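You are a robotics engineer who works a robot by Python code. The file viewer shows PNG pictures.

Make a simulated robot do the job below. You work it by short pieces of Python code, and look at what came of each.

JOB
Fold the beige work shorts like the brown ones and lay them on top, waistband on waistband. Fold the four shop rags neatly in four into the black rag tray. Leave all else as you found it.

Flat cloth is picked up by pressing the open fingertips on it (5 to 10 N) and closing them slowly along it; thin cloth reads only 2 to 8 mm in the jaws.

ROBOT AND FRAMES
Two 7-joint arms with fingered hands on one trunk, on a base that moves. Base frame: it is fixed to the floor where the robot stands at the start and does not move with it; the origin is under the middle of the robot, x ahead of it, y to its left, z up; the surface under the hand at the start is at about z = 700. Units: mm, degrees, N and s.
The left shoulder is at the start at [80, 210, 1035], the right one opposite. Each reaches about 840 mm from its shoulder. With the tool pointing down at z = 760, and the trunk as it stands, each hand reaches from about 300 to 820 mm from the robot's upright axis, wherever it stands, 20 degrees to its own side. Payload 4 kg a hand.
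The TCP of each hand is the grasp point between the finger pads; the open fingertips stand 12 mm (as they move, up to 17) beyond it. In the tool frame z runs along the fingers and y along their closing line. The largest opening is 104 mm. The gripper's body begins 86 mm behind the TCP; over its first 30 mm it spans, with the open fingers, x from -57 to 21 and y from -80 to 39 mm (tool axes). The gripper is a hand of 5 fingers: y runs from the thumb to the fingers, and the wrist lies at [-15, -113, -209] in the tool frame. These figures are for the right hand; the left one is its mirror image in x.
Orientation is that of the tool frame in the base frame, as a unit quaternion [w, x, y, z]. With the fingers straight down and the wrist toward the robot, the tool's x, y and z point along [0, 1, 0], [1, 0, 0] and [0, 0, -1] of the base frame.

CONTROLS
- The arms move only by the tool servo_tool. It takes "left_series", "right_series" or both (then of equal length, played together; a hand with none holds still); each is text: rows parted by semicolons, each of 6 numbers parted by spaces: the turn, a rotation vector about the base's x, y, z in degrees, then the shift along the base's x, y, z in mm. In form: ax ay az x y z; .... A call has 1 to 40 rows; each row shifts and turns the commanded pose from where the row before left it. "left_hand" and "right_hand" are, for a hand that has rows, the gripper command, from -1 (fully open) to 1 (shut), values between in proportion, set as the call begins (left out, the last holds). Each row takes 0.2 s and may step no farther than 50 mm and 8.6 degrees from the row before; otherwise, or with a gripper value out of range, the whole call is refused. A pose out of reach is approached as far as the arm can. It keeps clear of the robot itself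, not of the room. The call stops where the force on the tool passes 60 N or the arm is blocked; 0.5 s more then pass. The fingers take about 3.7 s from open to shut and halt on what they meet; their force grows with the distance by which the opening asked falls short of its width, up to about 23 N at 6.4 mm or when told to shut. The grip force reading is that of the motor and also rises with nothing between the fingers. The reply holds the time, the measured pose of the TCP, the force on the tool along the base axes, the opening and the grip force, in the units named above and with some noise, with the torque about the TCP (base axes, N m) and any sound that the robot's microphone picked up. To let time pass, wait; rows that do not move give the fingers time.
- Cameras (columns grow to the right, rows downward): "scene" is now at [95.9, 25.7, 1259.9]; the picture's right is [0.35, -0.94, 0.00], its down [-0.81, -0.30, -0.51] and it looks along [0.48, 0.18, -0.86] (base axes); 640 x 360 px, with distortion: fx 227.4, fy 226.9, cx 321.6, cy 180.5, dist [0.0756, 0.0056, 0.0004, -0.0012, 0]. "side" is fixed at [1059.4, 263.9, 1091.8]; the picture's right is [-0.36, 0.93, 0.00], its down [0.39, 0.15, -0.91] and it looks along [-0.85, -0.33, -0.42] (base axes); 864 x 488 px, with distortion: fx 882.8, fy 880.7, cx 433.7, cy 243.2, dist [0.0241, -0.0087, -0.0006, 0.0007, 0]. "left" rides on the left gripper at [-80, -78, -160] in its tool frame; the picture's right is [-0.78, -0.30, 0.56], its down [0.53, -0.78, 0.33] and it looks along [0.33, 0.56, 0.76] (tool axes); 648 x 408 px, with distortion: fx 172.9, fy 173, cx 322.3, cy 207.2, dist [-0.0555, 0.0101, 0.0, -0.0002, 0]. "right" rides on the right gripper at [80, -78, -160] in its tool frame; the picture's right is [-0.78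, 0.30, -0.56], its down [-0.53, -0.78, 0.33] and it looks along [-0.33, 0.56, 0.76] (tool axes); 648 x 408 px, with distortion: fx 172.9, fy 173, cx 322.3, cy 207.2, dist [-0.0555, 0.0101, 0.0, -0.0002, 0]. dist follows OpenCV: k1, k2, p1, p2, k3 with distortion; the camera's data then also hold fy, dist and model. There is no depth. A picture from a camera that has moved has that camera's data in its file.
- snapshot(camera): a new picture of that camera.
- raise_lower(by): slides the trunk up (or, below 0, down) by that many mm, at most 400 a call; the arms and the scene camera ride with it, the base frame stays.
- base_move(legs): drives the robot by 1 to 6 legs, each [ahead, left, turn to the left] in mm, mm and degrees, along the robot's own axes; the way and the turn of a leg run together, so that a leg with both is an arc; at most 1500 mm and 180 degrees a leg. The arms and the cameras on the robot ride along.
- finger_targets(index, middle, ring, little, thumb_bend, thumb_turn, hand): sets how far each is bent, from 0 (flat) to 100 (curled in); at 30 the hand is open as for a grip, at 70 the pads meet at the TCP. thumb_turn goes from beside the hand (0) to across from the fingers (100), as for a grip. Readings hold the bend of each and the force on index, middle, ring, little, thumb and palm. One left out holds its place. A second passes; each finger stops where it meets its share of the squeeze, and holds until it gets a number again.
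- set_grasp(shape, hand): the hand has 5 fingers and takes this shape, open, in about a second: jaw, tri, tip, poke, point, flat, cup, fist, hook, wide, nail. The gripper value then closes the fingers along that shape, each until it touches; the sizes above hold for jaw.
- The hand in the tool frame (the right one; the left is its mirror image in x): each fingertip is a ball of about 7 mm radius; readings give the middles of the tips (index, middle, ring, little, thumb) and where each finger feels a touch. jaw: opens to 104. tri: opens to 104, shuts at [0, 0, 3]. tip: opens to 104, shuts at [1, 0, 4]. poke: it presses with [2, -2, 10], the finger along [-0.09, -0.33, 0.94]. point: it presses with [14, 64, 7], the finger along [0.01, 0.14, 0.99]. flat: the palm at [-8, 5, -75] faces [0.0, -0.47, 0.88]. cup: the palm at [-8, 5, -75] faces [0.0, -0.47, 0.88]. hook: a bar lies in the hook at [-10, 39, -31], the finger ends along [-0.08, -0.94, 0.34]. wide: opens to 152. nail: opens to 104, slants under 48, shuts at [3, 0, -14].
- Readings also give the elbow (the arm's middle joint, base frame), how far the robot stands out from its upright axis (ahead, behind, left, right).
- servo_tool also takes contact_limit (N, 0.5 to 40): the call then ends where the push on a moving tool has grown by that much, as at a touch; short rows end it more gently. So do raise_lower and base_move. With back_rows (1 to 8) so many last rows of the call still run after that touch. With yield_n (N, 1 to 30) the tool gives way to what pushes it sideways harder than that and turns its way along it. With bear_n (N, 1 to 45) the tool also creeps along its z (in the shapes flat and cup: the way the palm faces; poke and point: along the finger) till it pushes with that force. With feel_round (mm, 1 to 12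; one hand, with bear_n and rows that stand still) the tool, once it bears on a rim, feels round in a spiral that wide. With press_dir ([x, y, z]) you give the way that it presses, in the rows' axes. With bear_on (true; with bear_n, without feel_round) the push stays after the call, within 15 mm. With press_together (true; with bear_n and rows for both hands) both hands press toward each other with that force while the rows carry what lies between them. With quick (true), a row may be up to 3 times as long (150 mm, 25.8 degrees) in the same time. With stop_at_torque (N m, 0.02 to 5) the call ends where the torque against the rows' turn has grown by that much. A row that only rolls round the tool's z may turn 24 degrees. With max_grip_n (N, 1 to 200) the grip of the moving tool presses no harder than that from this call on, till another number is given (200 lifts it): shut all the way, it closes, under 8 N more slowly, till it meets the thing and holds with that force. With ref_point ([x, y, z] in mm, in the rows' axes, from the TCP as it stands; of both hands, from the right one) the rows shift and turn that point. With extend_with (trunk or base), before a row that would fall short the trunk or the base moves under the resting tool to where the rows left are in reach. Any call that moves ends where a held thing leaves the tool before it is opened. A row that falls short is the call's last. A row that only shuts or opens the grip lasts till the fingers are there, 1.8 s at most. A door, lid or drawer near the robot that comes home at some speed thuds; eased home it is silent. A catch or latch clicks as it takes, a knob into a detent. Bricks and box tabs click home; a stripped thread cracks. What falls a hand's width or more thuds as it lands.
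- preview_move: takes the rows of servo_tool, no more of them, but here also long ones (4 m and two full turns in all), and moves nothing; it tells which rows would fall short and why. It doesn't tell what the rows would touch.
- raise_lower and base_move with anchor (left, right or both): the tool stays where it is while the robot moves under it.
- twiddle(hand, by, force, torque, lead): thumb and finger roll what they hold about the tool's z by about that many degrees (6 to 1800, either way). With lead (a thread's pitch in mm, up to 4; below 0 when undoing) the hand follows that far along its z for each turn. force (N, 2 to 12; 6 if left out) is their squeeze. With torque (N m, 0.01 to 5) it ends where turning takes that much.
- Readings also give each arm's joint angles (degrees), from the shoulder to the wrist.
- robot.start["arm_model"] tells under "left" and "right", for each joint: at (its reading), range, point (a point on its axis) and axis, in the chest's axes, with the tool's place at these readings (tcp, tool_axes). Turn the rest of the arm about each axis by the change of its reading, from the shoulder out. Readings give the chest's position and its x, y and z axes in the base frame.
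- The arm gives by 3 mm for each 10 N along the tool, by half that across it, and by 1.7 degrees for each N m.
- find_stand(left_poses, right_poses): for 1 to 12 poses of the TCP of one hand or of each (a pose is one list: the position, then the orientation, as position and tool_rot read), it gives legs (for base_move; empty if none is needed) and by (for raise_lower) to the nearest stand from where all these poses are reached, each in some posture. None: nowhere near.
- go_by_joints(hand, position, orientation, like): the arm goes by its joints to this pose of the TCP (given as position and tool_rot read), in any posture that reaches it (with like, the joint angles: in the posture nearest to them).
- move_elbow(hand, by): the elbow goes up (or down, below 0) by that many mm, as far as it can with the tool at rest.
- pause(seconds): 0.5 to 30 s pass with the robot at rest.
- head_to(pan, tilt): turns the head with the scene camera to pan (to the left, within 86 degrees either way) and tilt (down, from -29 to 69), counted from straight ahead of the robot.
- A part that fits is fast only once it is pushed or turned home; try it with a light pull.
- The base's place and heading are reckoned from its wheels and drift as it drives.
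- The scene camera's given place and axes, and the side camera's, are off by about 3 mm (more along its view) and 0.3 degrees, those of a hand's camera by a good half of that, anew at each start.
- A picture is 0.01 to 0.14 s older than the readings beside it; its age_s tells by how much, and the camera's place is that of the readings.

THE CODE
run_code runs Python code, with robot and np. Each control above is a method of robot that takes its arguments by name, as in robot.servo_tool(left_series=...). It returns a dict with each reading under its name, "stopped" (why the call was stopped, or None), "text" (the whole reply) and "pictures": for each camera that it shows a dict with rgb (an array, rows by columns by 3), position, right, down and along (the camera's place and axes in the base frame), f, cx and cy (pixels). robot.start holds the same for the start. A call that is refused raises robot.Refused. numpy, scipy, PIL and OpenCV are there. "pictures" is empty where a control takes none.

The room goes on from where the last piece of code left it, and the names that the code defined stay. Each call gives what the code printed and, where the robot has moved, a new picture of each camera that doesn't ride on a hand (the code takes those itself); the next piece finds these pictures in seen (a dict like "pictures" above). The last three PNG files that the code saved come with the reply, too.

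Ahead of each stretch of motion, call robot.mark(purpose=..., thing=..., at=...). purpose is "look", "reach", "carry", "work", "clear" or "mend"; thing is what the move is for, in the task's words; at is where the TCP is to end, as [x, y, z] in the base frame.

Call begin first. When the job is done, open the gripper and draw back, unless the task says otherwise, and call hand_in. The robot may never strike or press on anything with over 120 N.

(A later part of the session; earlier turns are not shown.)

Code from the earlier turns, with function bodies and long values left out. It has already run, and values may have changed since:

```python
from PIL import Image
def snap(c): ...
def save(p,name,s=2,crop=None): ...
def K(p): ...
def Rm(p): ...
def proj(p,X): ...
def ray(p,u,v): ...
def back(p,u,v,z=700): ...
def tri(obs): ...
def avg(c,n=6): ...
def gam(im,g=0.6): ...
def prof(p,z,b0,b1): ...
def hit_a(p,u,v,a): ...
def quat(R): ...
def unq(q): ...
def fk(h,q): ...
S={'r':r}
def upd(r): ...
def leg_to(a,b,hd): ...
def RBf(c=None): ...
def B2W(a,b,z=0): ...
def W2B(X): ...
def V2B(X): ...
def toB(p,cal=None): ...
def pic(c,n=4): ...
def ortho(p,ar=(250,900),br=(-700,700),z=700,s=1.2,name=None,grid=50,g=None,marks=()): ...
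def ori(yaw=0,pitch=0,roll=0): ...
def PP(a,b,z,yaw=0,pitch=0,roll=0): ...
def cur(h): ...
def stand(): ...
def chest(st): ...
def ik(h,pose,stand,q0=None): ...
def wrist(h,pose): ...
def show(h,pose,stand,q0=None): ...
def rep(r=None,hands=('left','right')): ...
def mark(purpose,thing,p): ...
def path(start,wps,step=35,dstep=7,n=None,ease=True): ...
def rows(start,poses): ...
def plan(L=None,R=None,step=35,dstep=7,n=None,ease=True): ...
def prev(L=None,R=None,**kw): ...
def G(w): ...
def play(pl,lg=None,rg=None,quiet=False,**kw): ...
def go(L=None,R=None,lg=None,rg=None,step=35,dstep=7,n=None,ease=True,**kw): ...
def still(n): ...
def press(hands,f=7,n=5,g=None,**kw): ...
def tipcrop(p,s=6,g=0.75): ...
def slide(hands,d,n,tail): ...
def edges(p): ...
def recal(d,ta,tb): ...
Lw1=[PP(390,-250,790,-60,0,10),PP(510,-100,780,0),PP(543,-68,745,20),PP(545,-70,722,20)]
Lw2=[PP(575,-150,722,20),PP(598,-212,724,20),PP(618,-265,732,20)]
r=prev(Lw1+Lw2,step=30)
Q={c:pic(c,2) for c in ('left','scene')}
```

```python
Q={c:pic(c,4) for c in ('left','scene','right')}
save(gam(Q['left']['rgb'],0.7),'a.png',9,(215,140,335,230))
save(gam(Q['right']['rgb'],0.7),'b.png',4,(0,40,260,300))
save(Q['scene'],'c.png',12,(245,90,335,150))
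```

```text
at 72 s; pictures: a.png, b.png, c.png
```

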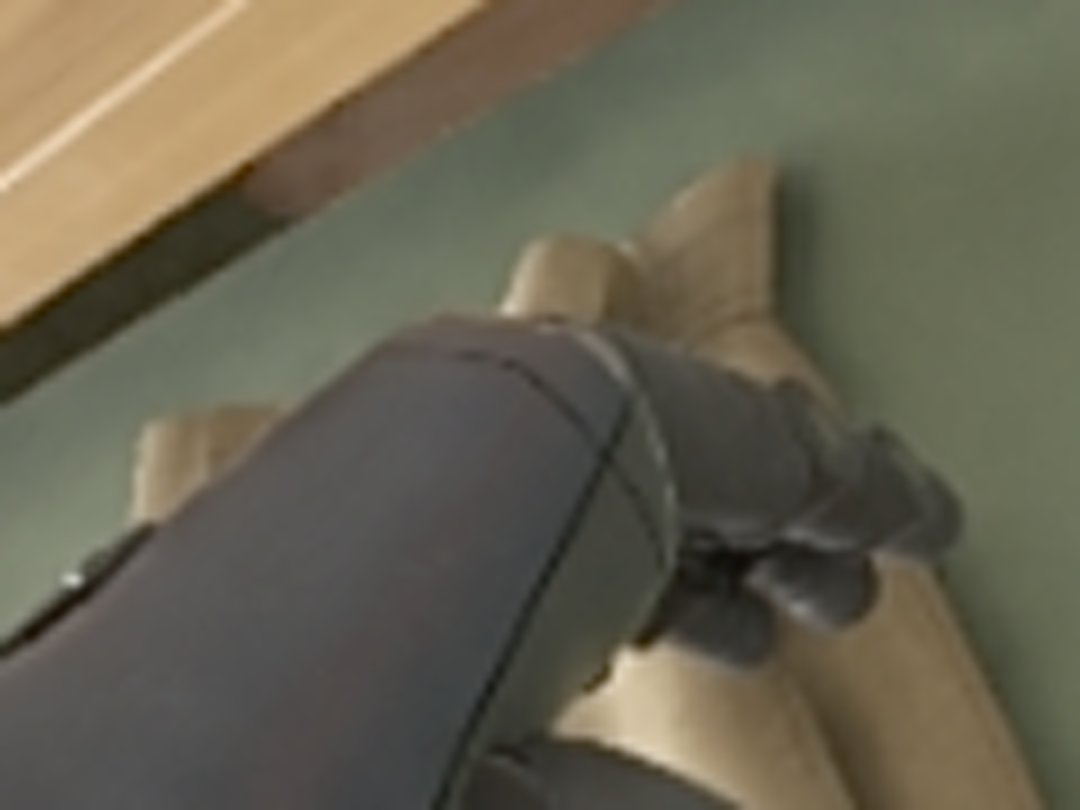

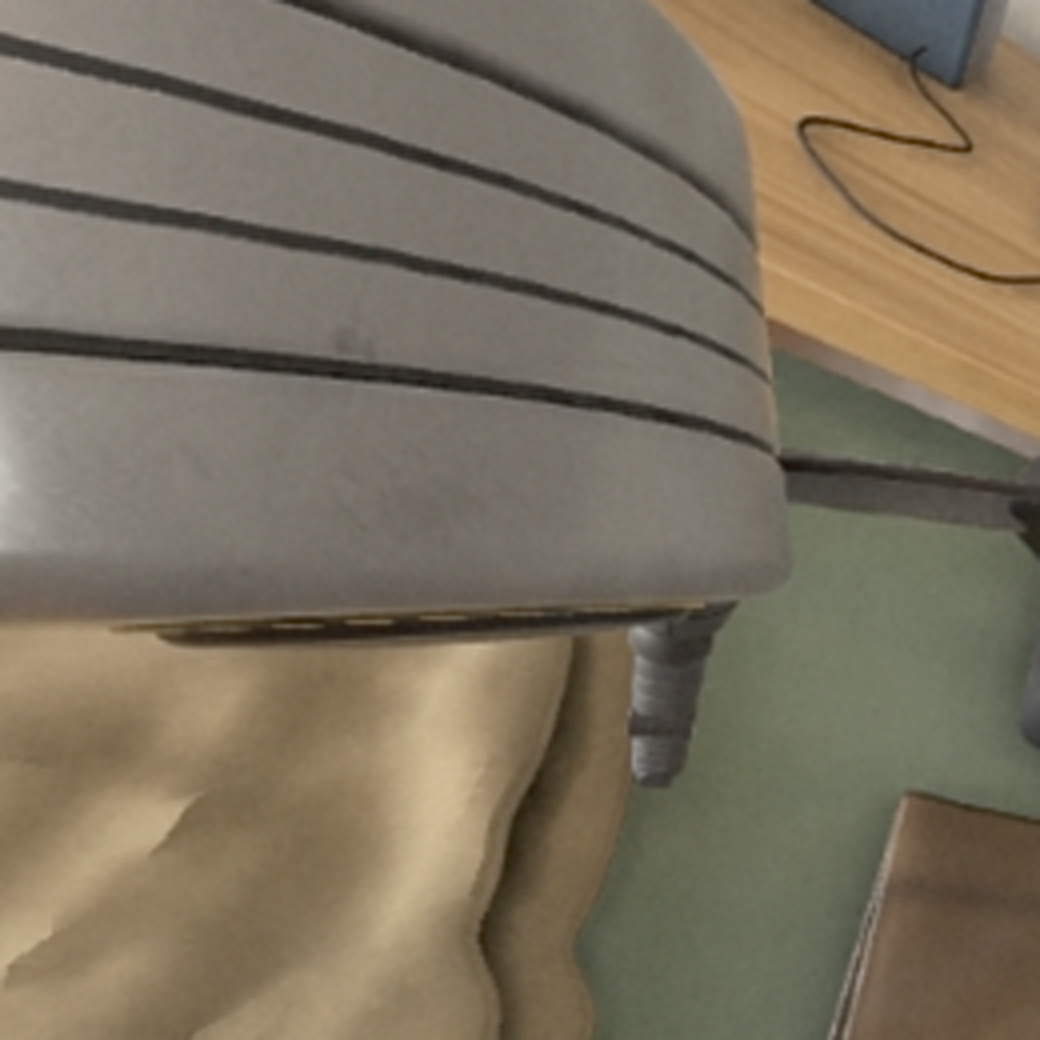

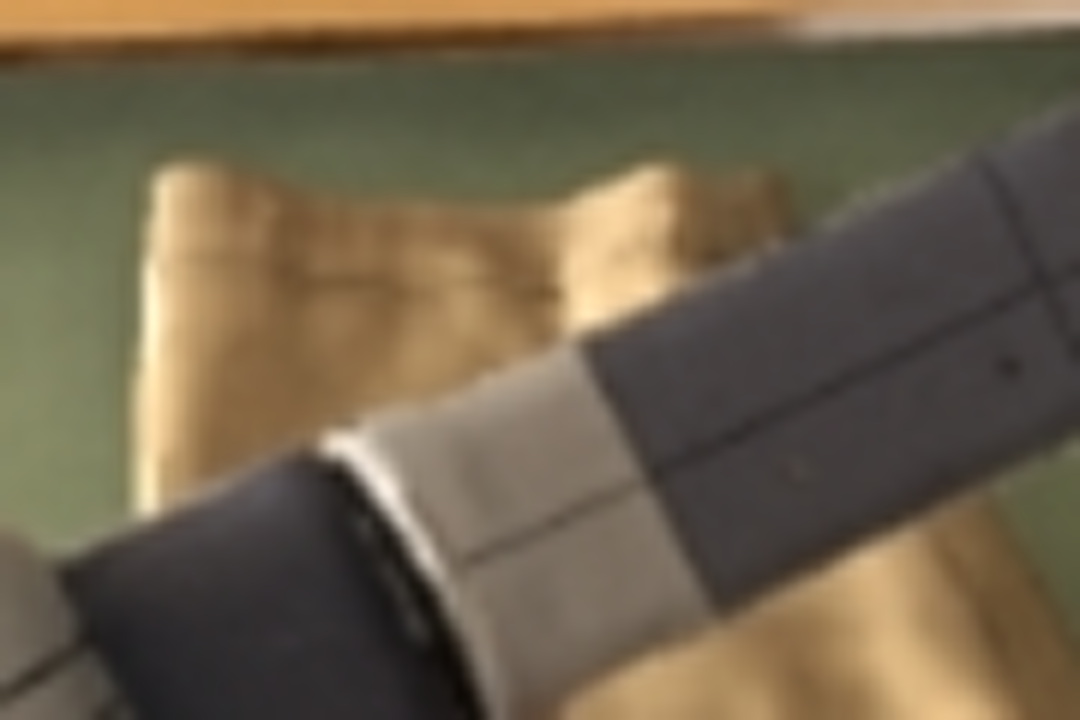

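```python
mark('work','beige work shorts',(668,-185,717))
go([PP(635,-235,765,24),PP(660,-160,755,30),PP(664,-148,735,30),PP(665,-148,717,30)],step=22)
Qa=pic('left',2)
go([PP(667,-183,717,30)],n=6)
Q={c:pic(c,3) for c in ('left','scene','right')}
Image.fromarray(np.hstack([ortho(p,ar=(450,850),br=(-330,50),s=2,z=712,g=0.8) for p in (Qa,Q['left'])])).save('a.png')
ortho(Q['scene'],br=(-450,200),s=1.8,z=712,name='b.png');ortho(Q['right'],br=(-450,200),s=1.8,z=712,name='c.png',g=0.7);
```

```text
t 74.9 stopped None stand [ -31.7 -171.3  -25.7 1110.1] clock 05 14:17
  left [ 665.  -148.8  717.5] F [0.6 0.7 1.1] w 96.7 gf 0.2 ff [0.0, 0.0, 0.0, 0.0, 0.1, 0.1] elb [359.  34. 919.] q [ 33.  52. -66.  62.  10. -81.  80.]
t 76.6 stopped None stand [ -31.7 -171.3  -25.7 1109.9] clock 05 14:17
  left [ 667.3 -183.3  716.9] F [-0.   1.6  2.3] w 96.8 gf 0.1 ff [0.1, 0.0, 0.0, 0.0, 0.1, 0.1] elb [371.   9. 928.] q [ 27.  54. -66.  56.  11. -81.  82.]
at 77 s; pictures: scene, side, a.png, b.png, c.png
```

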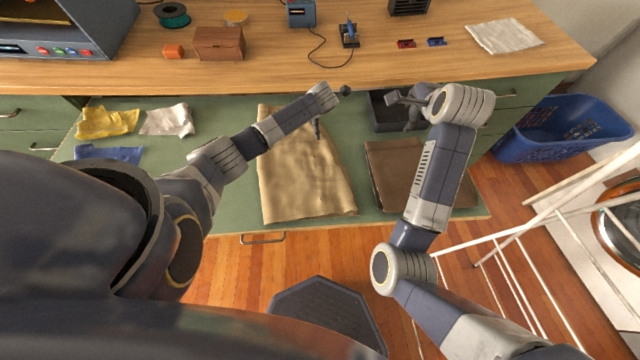

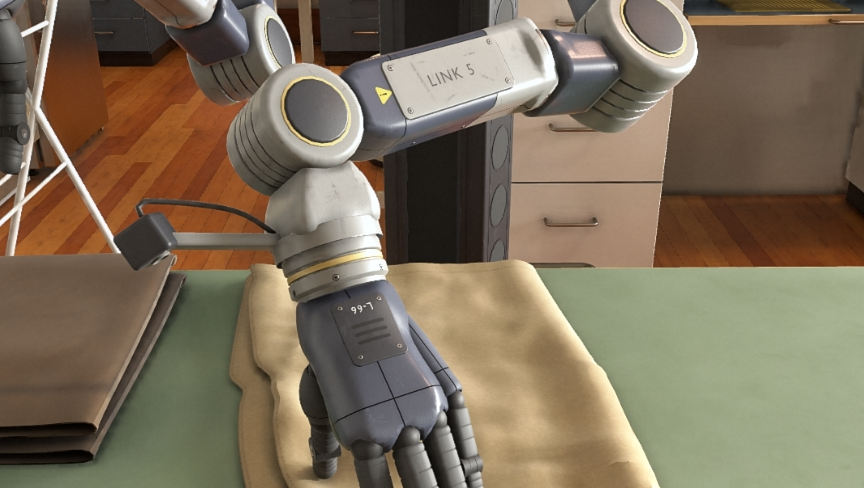

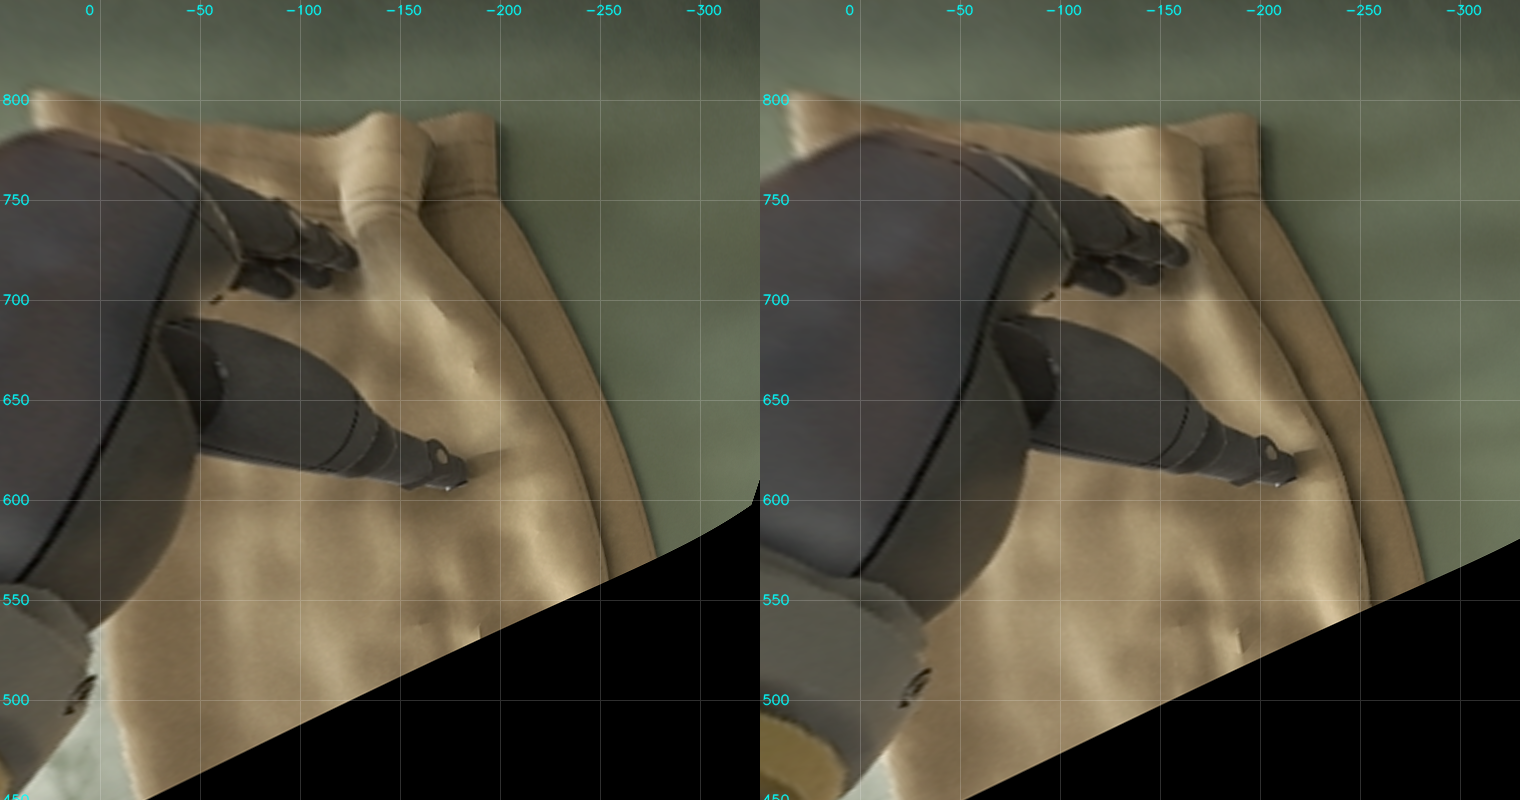

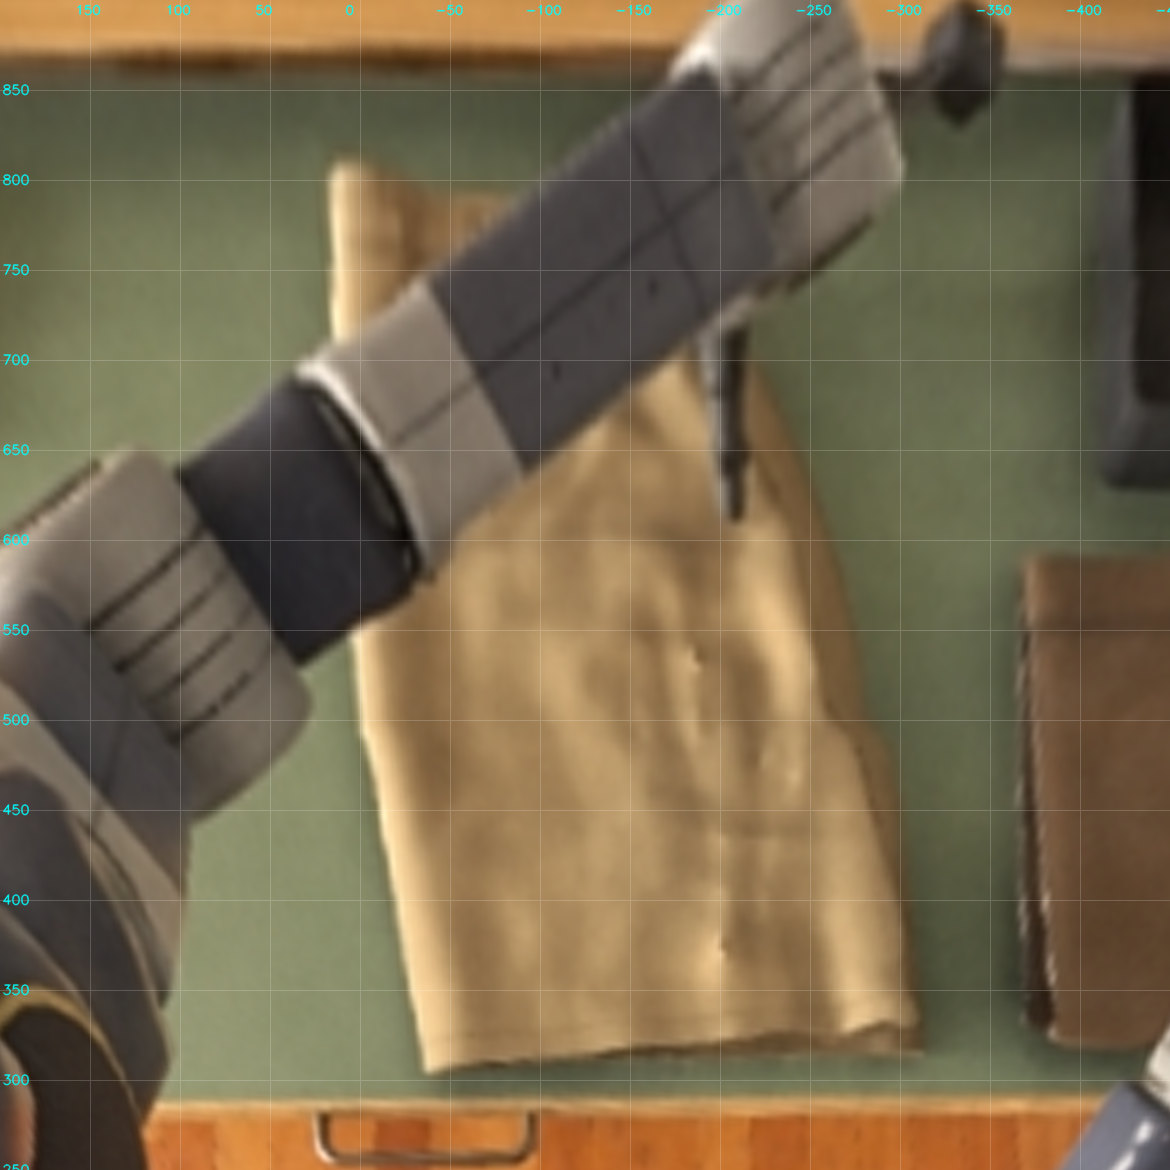

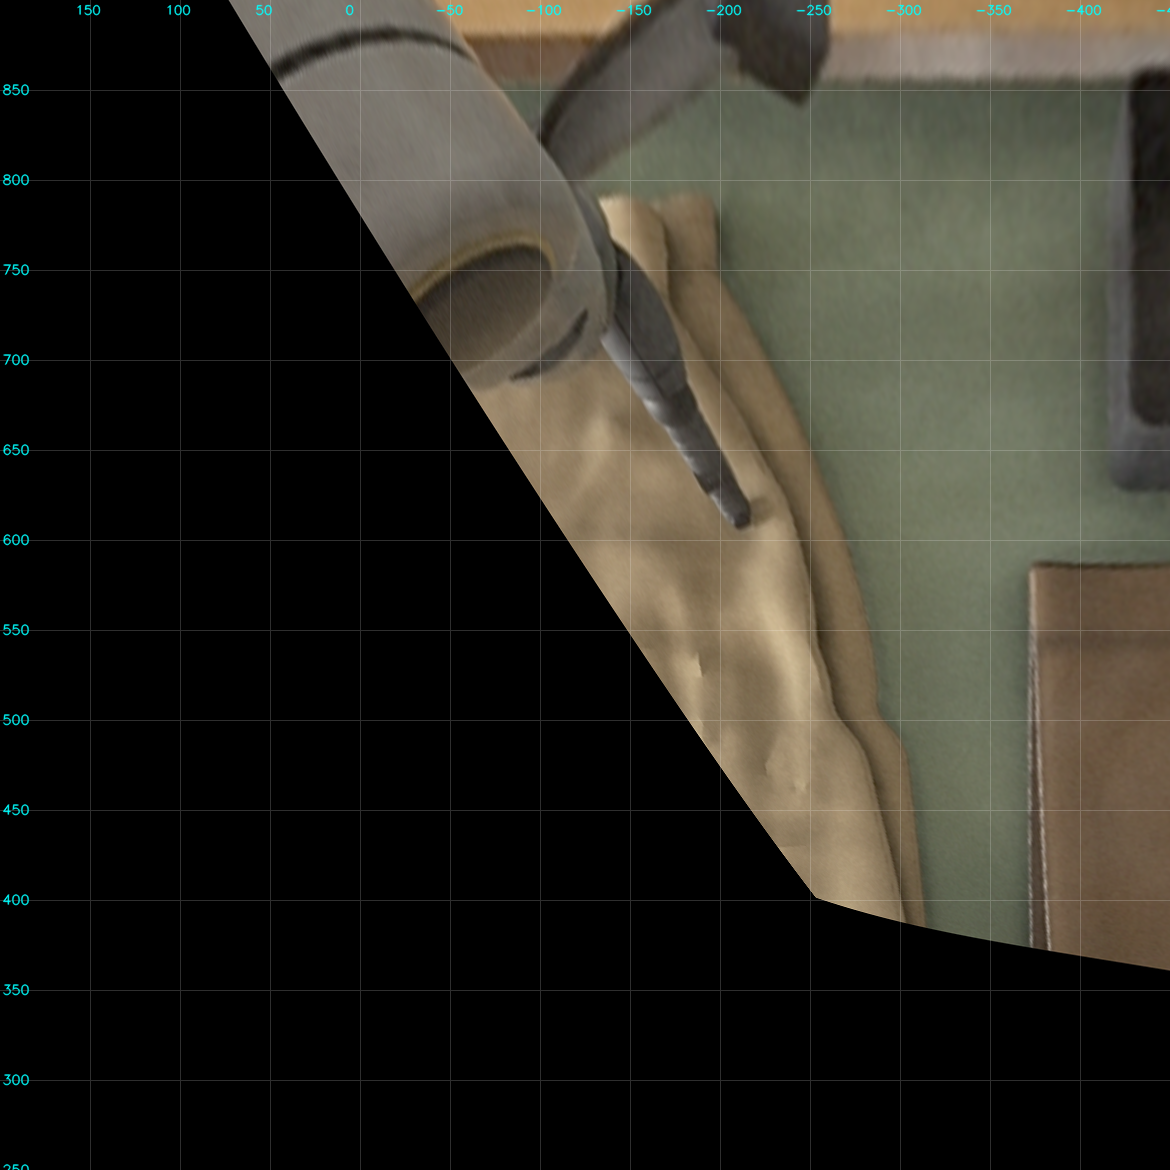

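```python
Qa=Q['left']
go([PP(667,-183.3,714.6,30),PP(668,-197,714.6,30)],n=6,step=4)
Q={c:pic(c,3) for c in ('left','scene')}
Image.fromarray(np.hstack([ortho(p,ar=(450,850),br=(-330,50),s=2,z=710,g=0.8) for p in (Qa,Q['left'])])).save('a.png')
ortho(Q['scene'],br=(-450,200),s=1.8,z=712,name='b.png');
```

```text
t 80.2 stopped None stand [ -31.7 -171.2  -25.6 1109.9] clock 05 14:18
  left [ 667.8 -196.5  715.1] F [1.1 2.3 3.4] w 96.6 gf 0.1 ff [0.0, 0.0, 0.1, 0.0, 0.1, 0.0] elb [375.  -4. 932.] q [ 24.  55. -65.  54.  11. -81.  84.]
at 80 s; pictures: scene, side, a.png, b.png
```

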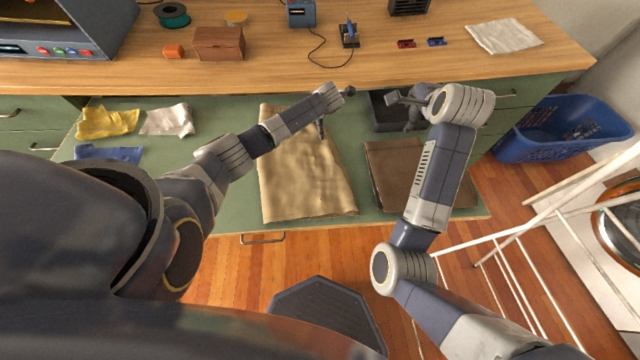

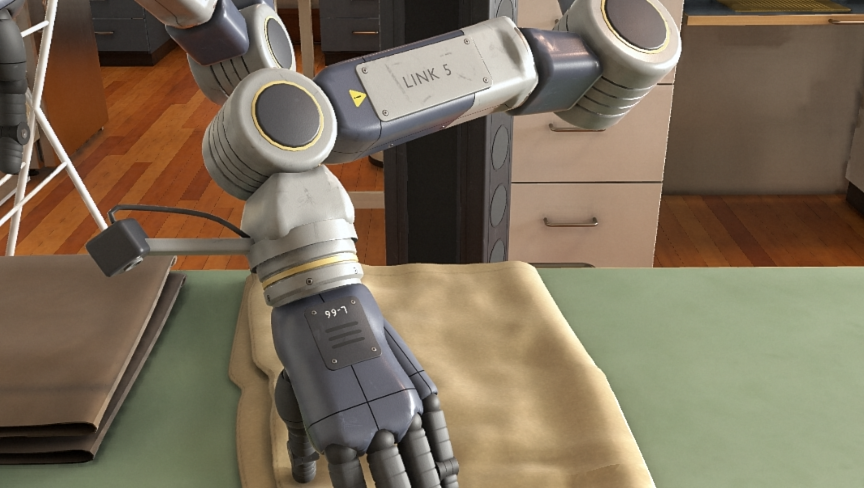

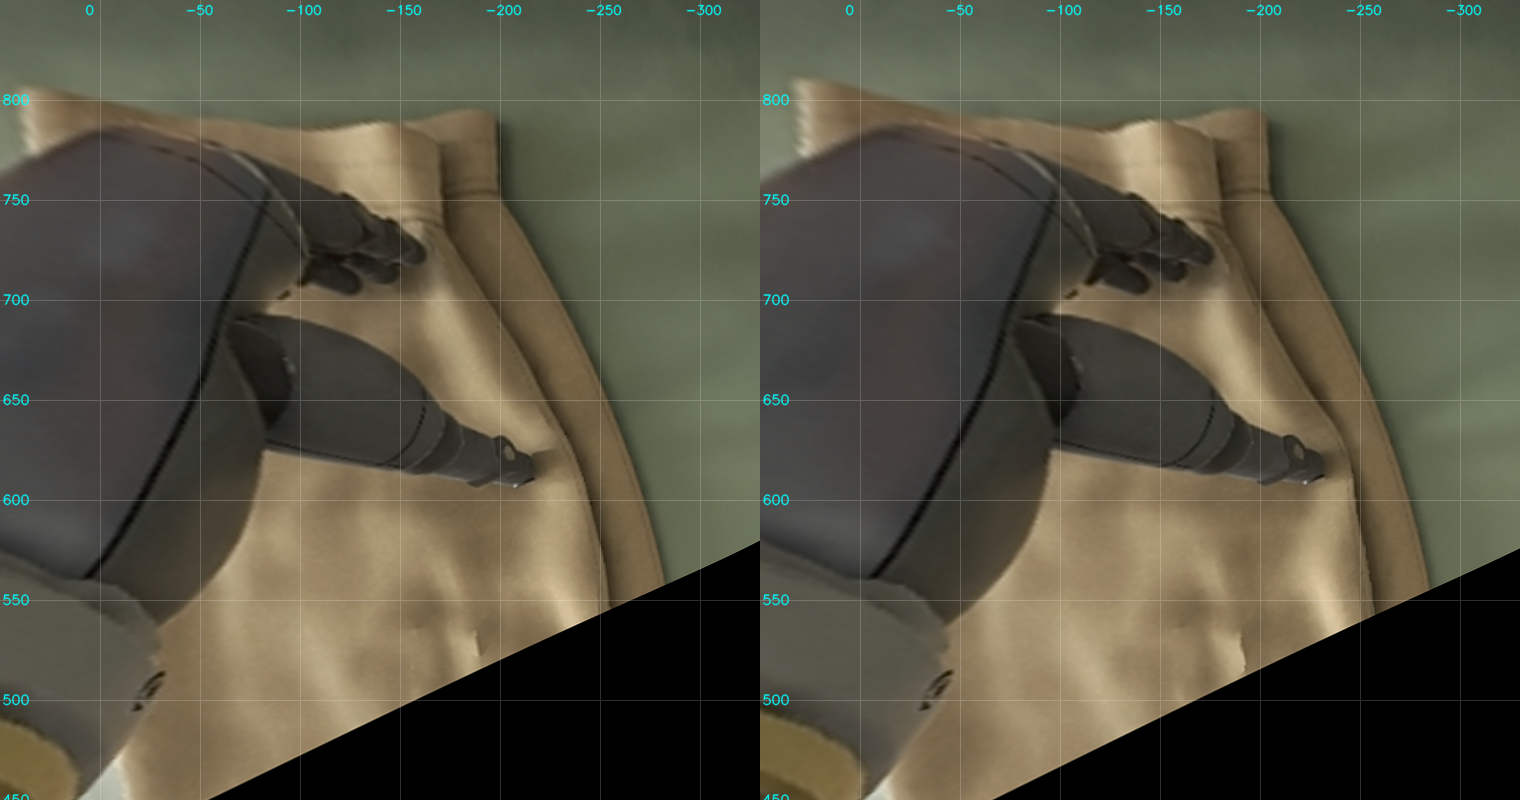

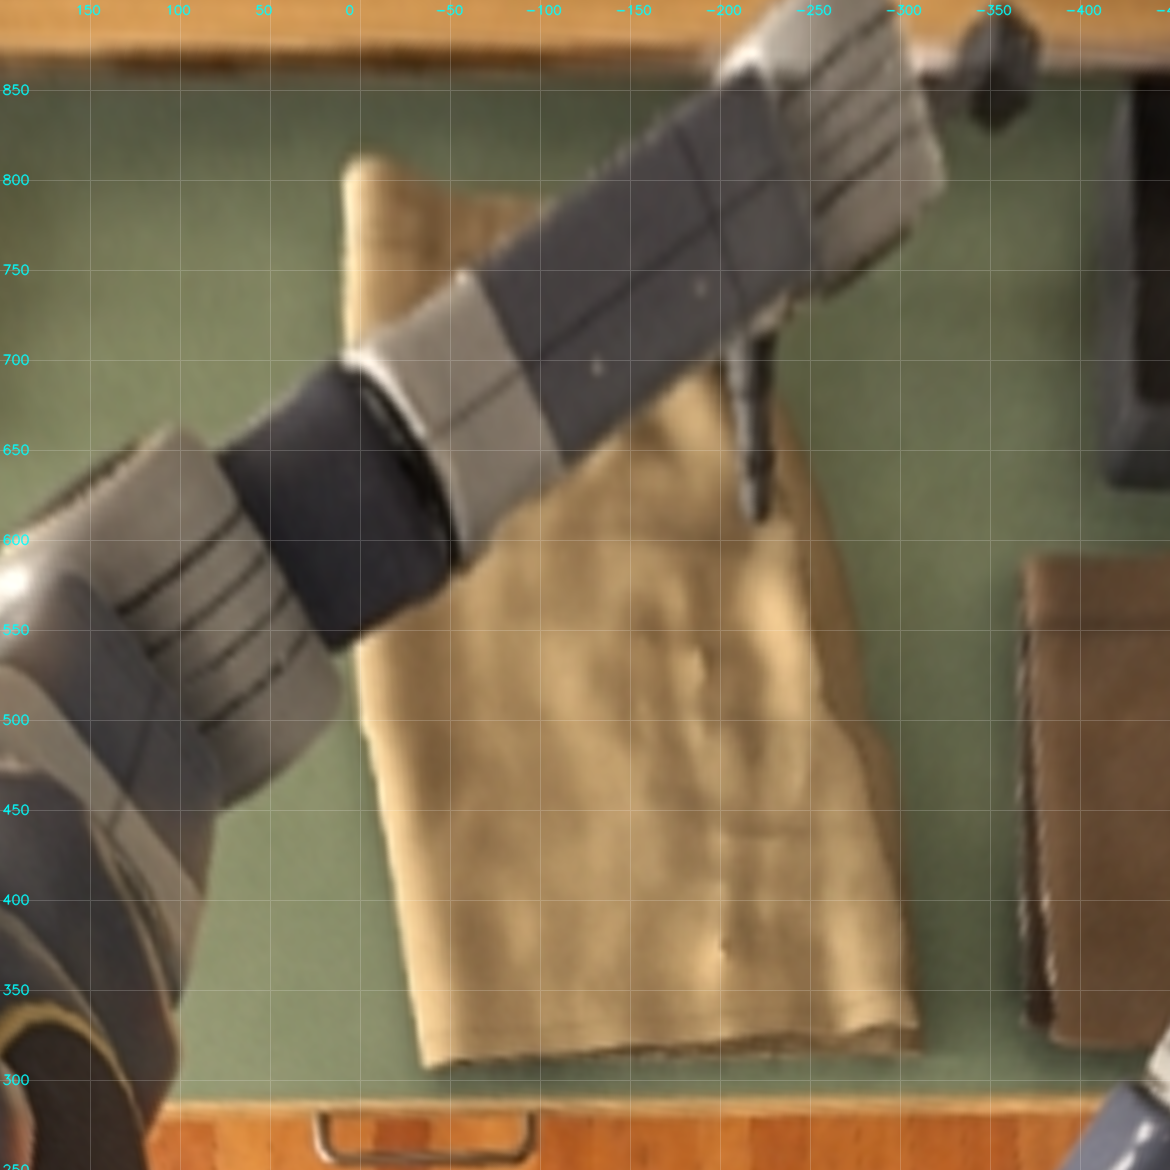

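```python
def campos(h,p): return p[0]+p[1].apply([-80 if h=='left' else 80,-78,-160])
def rackgap(x): return x[1]-(-780+0.345*abs(x[2]-700)) if x[0]<330 else 999
Lg=PP(522,-28,713,-4,0,-5);Rg=PP(522,-238,713,4,0,5)
Lpre=[PP(660,-190,750,26),PP(590,-90,775,8,0,-3),PP(524,-30,750,-4,0,-5)]
Rpre=[PP(520,-350,850,-5,8,0),PP(522,-245,765,4,0,5),PP(522,-238,750,4,0,5)]
LB=[PP(522,-28,850,-4,0,-5),PP(530,-60,960,-5,0,-7),PP(580,-300,985,-10,5,-14),PP(600,-405,975,-12,8,-16),PP(480,-408,855,-13,14,-17),PP(362,-410,750,-14,20,-18)]
RBw=[PP(522,-238,850,4,0,5),PP(530,-270,960,3,0,3),PP(583,-510,985,-2,5,-4),PP(604,-615,975,-4,8,-6),PP(484,-618,855,-5,14,-7),PP(366,-620,750,-6,20,-8)]
ql=np.array(S['r']['left_joint angles']);qr=np.array(S['r']['right_joint angles'])
for l,r_ in zip([Lg]+LB,[Rg]+RBw):
    ql=show('left',l,stand(),ql);qr=show('right',r_,stand(),qr)
    print('   cams',np.linalg.norm(campos('left',l)-campos('right',r_)).round(),'rack',rackgap(wrist('right',r_)))
def prevw(L=None,R=None):
    a={}
    if L: a['left_series']=rows(cur('left'),L)
    if R: a['right_series']=rows(cur('right'),R)
    r=robot.preview_move(**a);print(r['text'].split('\n')[0][:700]);return r
prevw(Lpre+[Lg]+LB,Rpre+[Rg]+RBw);
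```

```text
left [522. -28. 713.] err 0.0 q [ 67.   5. -38. 103.  12. -71.  -5.] elb [130.   0. 810.] wr [410.  13. 919.] d 342
right [ 522. -238.  713.] err 0.0 q [-51.  42.  23.  55. -13. -57.   3.] elb [ 114. -307.  876.] wr [ 410. -279.  919.] d 514
   cams 90.0 rack 999
left [522. -28. 850.] err 0.0 q [ 61.  25. -34. 115.  19. -97.   8.] elb [215.  57. 832.] wr [ 410.   13. 1056.] d 289
right [ 522. -238.  850.] err 0.0 q [-52.  52.  22.  66. -15. -78.   2.] elb [ 147. -290.  911.] wr [ 410. -279. 1056.] d 481
   cams 90.0 rack 999
left [530. -60. 960.] err 0.0 q [  52.   48.  -30.  114.   32. -113.   24.] elb [316.  87. 899.] wr [ 418.  -10. 1165.] d 295
right [ 530. -270.  960.] err 0.0 q [-47.  66.  20.  65. -18. -91.  -1.] elb [ 192. -291.  970.] wr [ 417. -302. 1168.] d 484
   cams 90.0 rack 999
left [ 580. -300.  985.] err 0.0 q [ 20.  60. -37.  92.  19. -97.  46.] elb [380. -30. 947.] wr [ 453. -218. 1170.] d 387
right [ 583. -510.  985.] err 0.0 q [-23.  74.  23.  52. -14. -81. -21.] elb [ 230. -401. 1009.] wr [ 451. -507. 1184.] d 522
   cams 93.0 rack 999
left [ 600. -405.  975.] err 0.0 q [  7.  65. -40.  75.  13. -84.  53.] elb [384. -88. 969.] wr [ 464. -315. 1149.] d 451
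right [ 604. -615.  975.] err 0.0 q [-11.  79.  25.  36. -11. -69. -28.] elb [ 231. -459. 1036.] wr [ 462. -602. 1166.] d 558
   cams 95.0 rack 999
left [ 480. -408.  855.] err 0.0 q [  8.  38. -55.  96. -12. -83.  69.] elb [303. -55. 869.] wr [ 325. -318. 1013.] d 373
right [ 484. -618.  855.] err 0.0 q [-16.  43.  31.  79.   4. -72. -39.] elb [ 140. -416.  880.] wr [ 322. -602. 1030.] d 436
   cams 94.0 rack 64.60316125635313
left [ 362. -410.  750.] err 0.0 q [  6.  18. -72.  94. -41. -80.  89.] elb [218. -28. 824.] wr [ 190. -321.  889.] d 381
right [ 366. -620.  750.] err 0.0 q [-16.  12.  36.  95.  30. -59. -51.] elb [  -7. -391.  813.] wr [ 187. -601.  906.] d 376
   cams 92.0 rack 107.65165214765989
every row is in reach
at 82 s; pictures: scene, side
```

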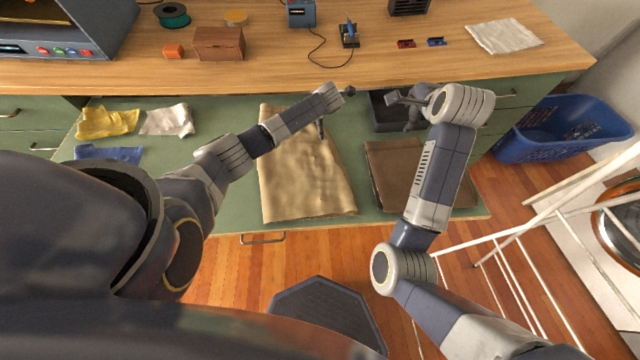

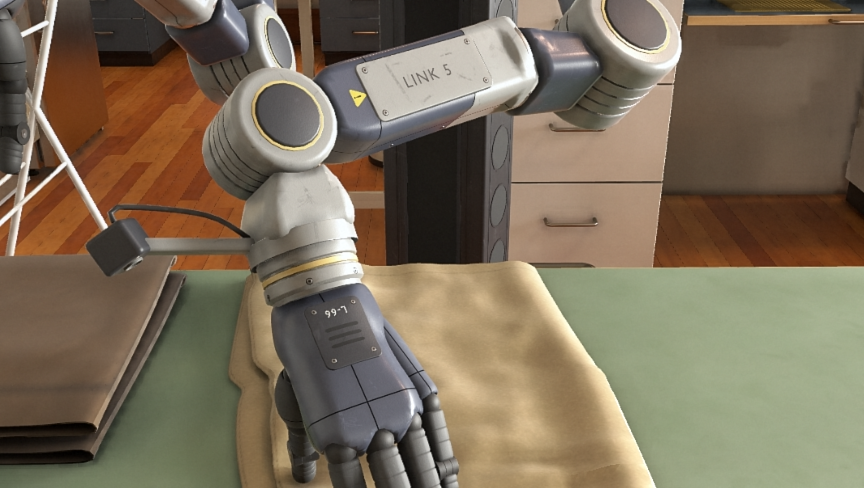

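```python
mark('reach','beige work shorts',Lg[0])
go([PP(667,-196,735,29)]+Lpre,Rpre,lg=G(62),rg=G(62),step=30)
Q={c:pic(c,3) for c in ('left','right','scene','side')}
Image.fromarray(np.hstack([ortho(Q[c],ar=(280,850),br=(-340,60),s=2,z=710,g=0.8) for c in ('left','right')])).save('a.png')
Image.fromarray(np.hstack([ortho(Q[c],ar=(280,850),br=(-340,60),s=2,z=710) for c in ('scene','side')])).save('b.png')
```

```text
t 85.0 stopped None stand [ -31.7 -171.3  -25.7 1109.8] clock 05 14:21
  left [523.8 -30.3 749.9] F [ 2.  -1.1  1.8] w 61.3 gf 0.1 ff [0.1, 0.1, 0.0, 0.1, 0.0, 0.0] elb [164. 164. 870.] q [ 99.  37. -92. 109.  26. -68.  28.]
  right [ 521.5 -237.9  749.9] F [-2.8 -1.4  2. ] w 60.8 gf 0.1 ff [0.1, 0.0, 0.1, 0.0, 0.0, 0.1] elb [ 118. -307.  875.] q [-50.  42.  21.  62. -11. -64.   4.]
at 85 s; pictures: scene, side, a.png, b.png
```

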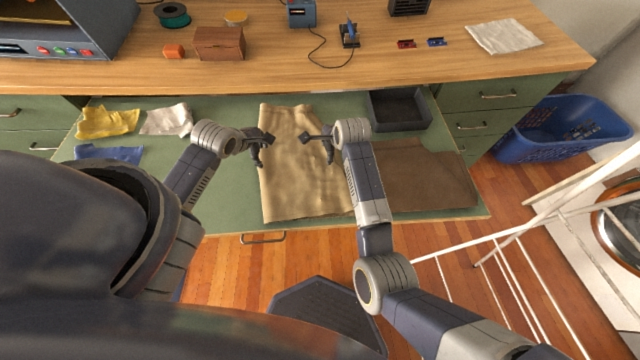

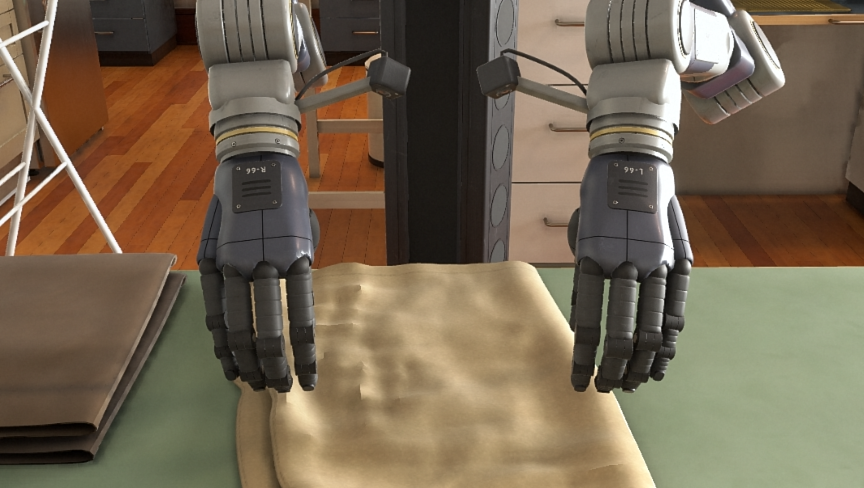

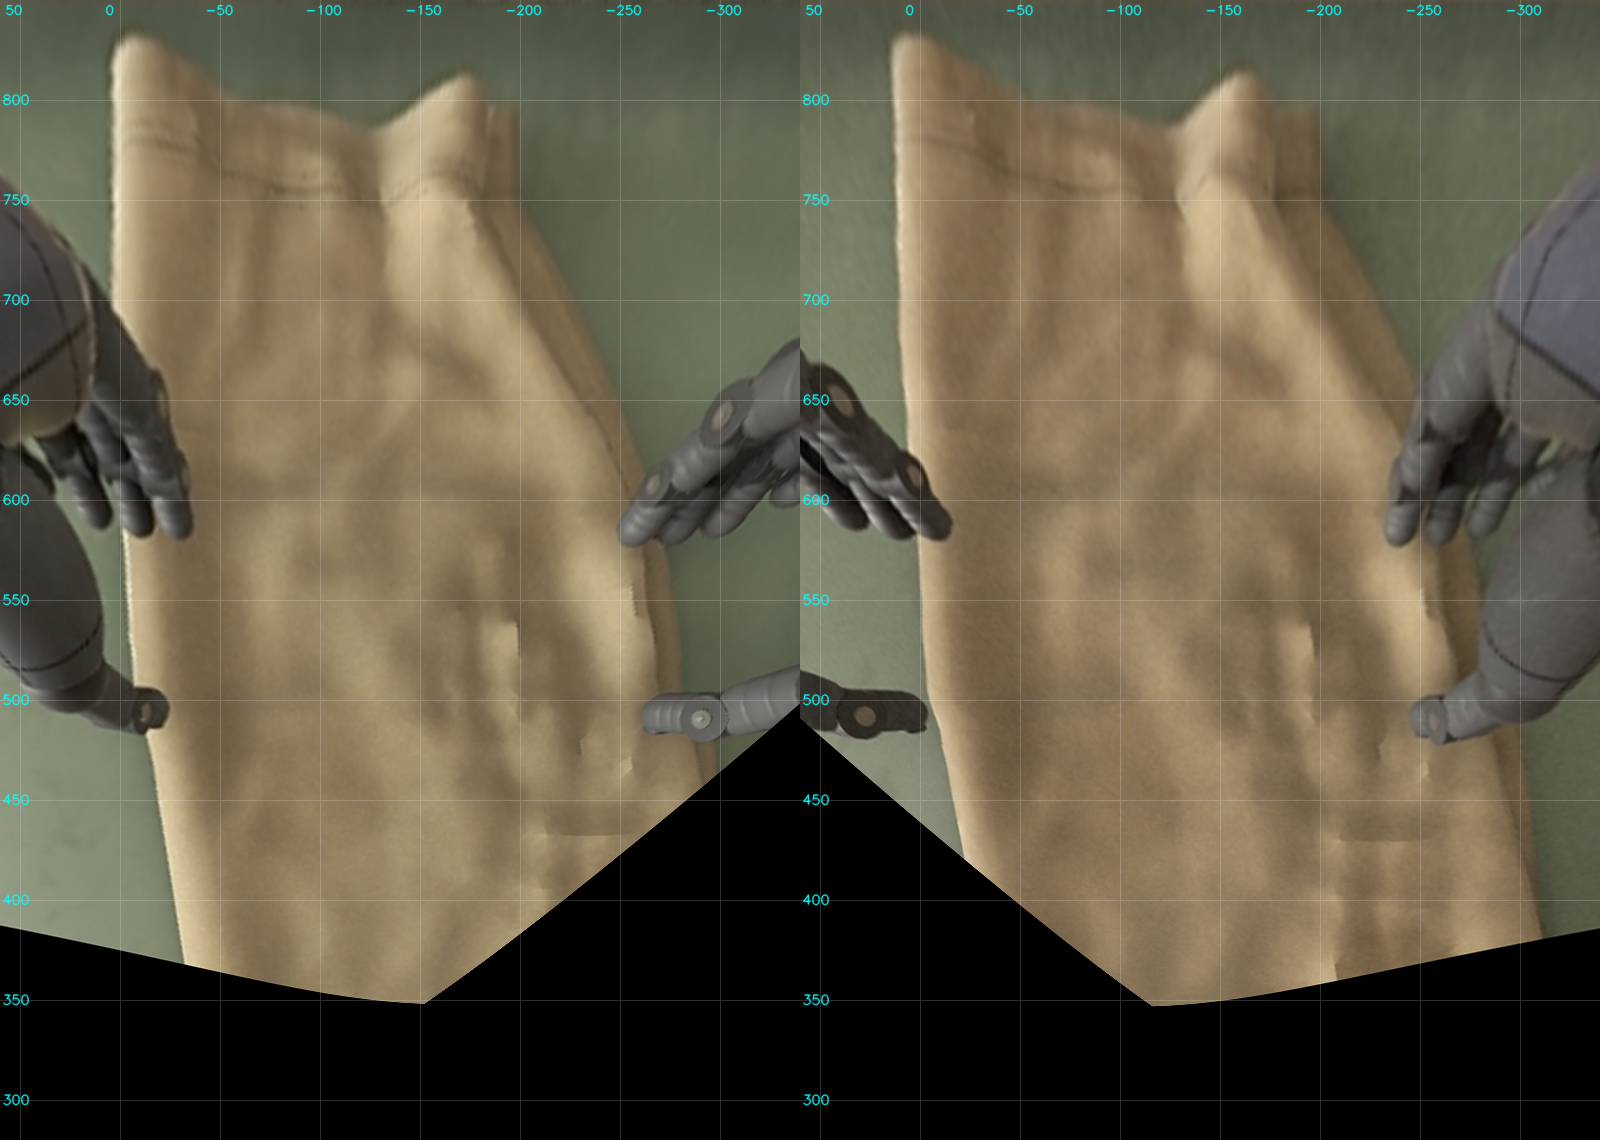

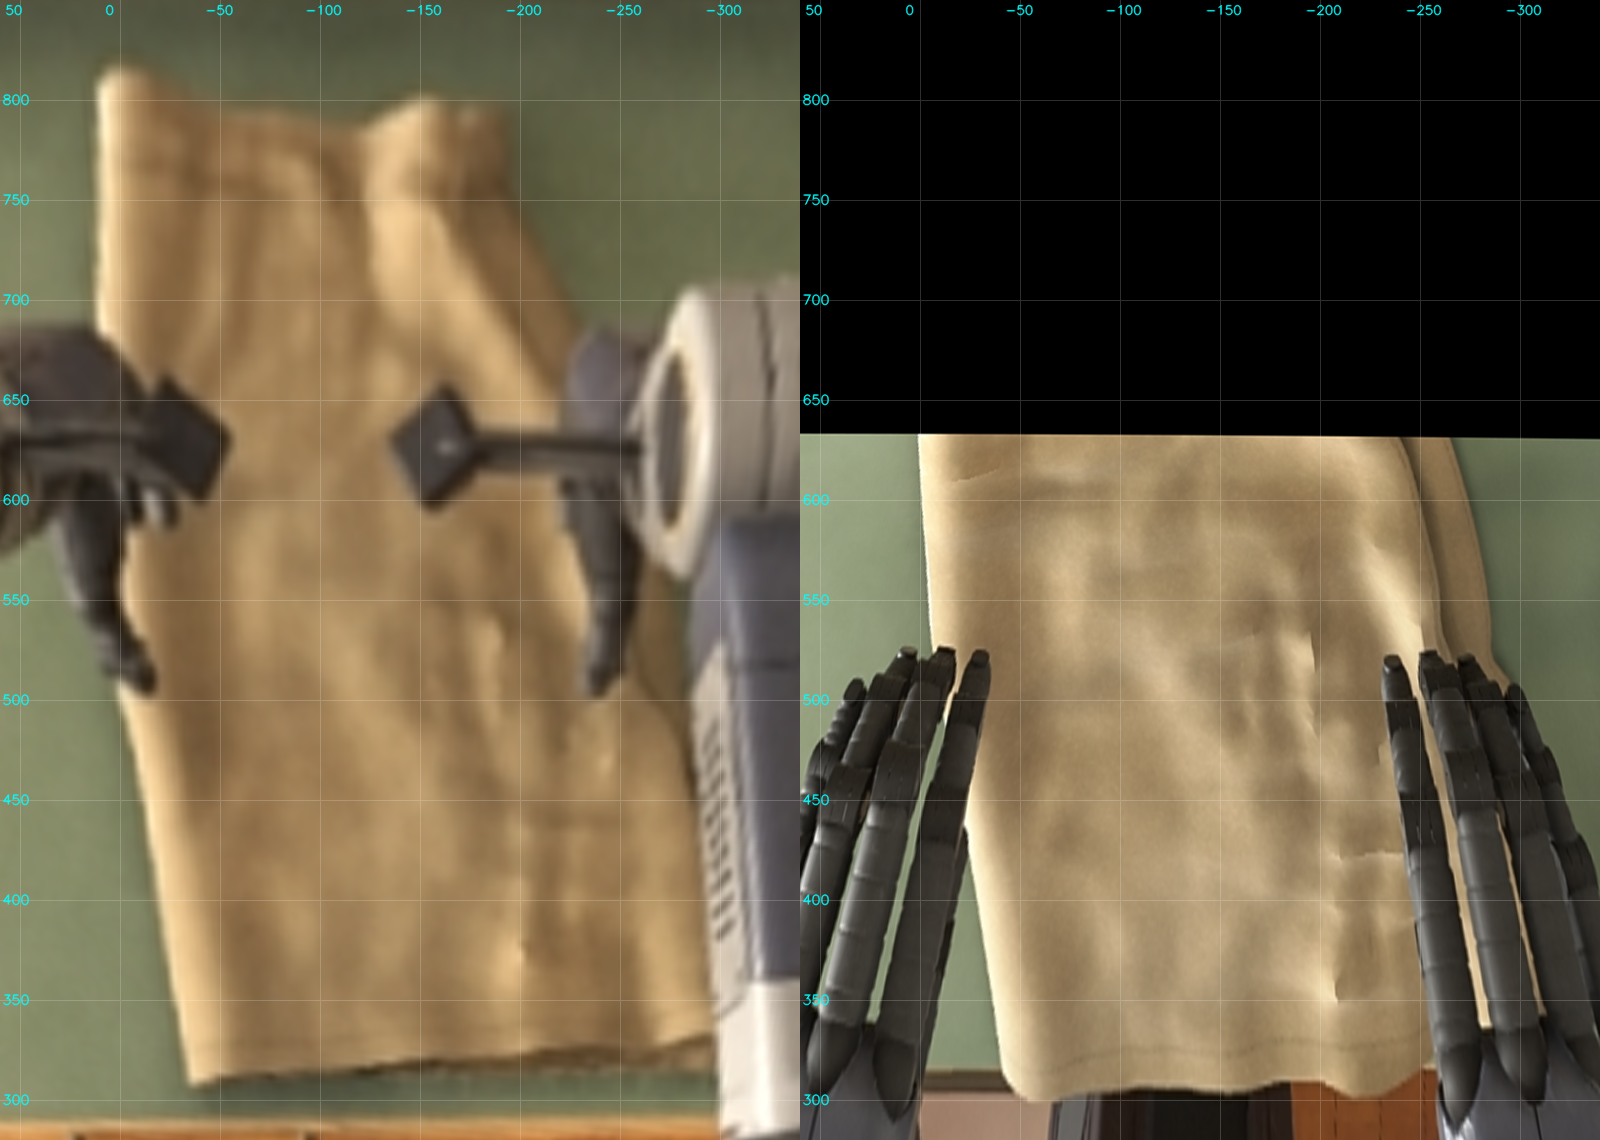

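```python
go([PP(522,-34,716,-4,0,-4)],[PP(522,-236,716,4,0,4)],step=9,quiet=True)
press(('left','right'),9,5)
mark('work','beige work shorts',(522,-34,713))
press(('left','right'),9,4,g=1)
for h in ('left','right'): print(S['r'][h+'_fingertips'])
Q={c:pic(c,2) for c in ('left','right')}
save(gam(Q['left']['rgb'],0.8),'a.png',2);save(gam(Q['right']['rgb'],0.7),'b.png',2)
```

```text
t 88.7 stopped None stand [ -31.6 -171.3  -25.7 1109.8] clock 05 14:22
  left [521.9 -33.1 716. ] F [ 1.  -0.4  8.7] w 61.0 gf 0.0 ff [0.0, 0.0, 0.0, 0.0, 0.0, 0.0] elb [154. 151. 860.] q [101.  33. -97. 105.  20. -64.  28.]
  right [ 523.4 -237.7  715.2] F [0.2 0.9 7.5] w 45.3 gf 2.4 ff [0.0, 0.1, 0.0, 0.1, 0.0, 0.1] elb [ 114. -311.  872.] q [-50.  41.  20.  57. -12. -58.   5.]
t 92.6 stopped None stand [ -31.7 -171.3  -25.7 1109.9] clock 05 14:23
  left [521.  -34.2 717.6] F [ 1.2 -0.6  9.3] w 6.0 gf 22.7 ff [0.0, 0.0, 0.0, 0.0, 0.1, 0.0] elb [155. 152. 860.] q [101.  33. -97. 105.  20. -64.  28.]
  right [ 523.8 -236.1  716.6] F [-1.7  1.9  9.9] w 5.0 gf 23.0 ff [0.0, 0.0, 0.0, 0.0, 0.0, 0.1] elb [ 116. -310.  872.] q [-50.  41.  20.  56. -12. -58.   5.]
[[-7.0, 11.7, 6.1], [11.9, 19.3, 1.7], [27.4, 9.7, 1.9], [43.5, 10.7, -11.5], [0.2, -3.8, 0.8]]
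[[3.2, 10.9, 3.7], [-11.0, 9.4, 3.3], [-27.0, 4.2, 1.0], [-42.2, 5.2, -11.8], [-0.9, -6.7, 0.1]]
at 93 s; pictures: scene, side, a.png, b.png
```

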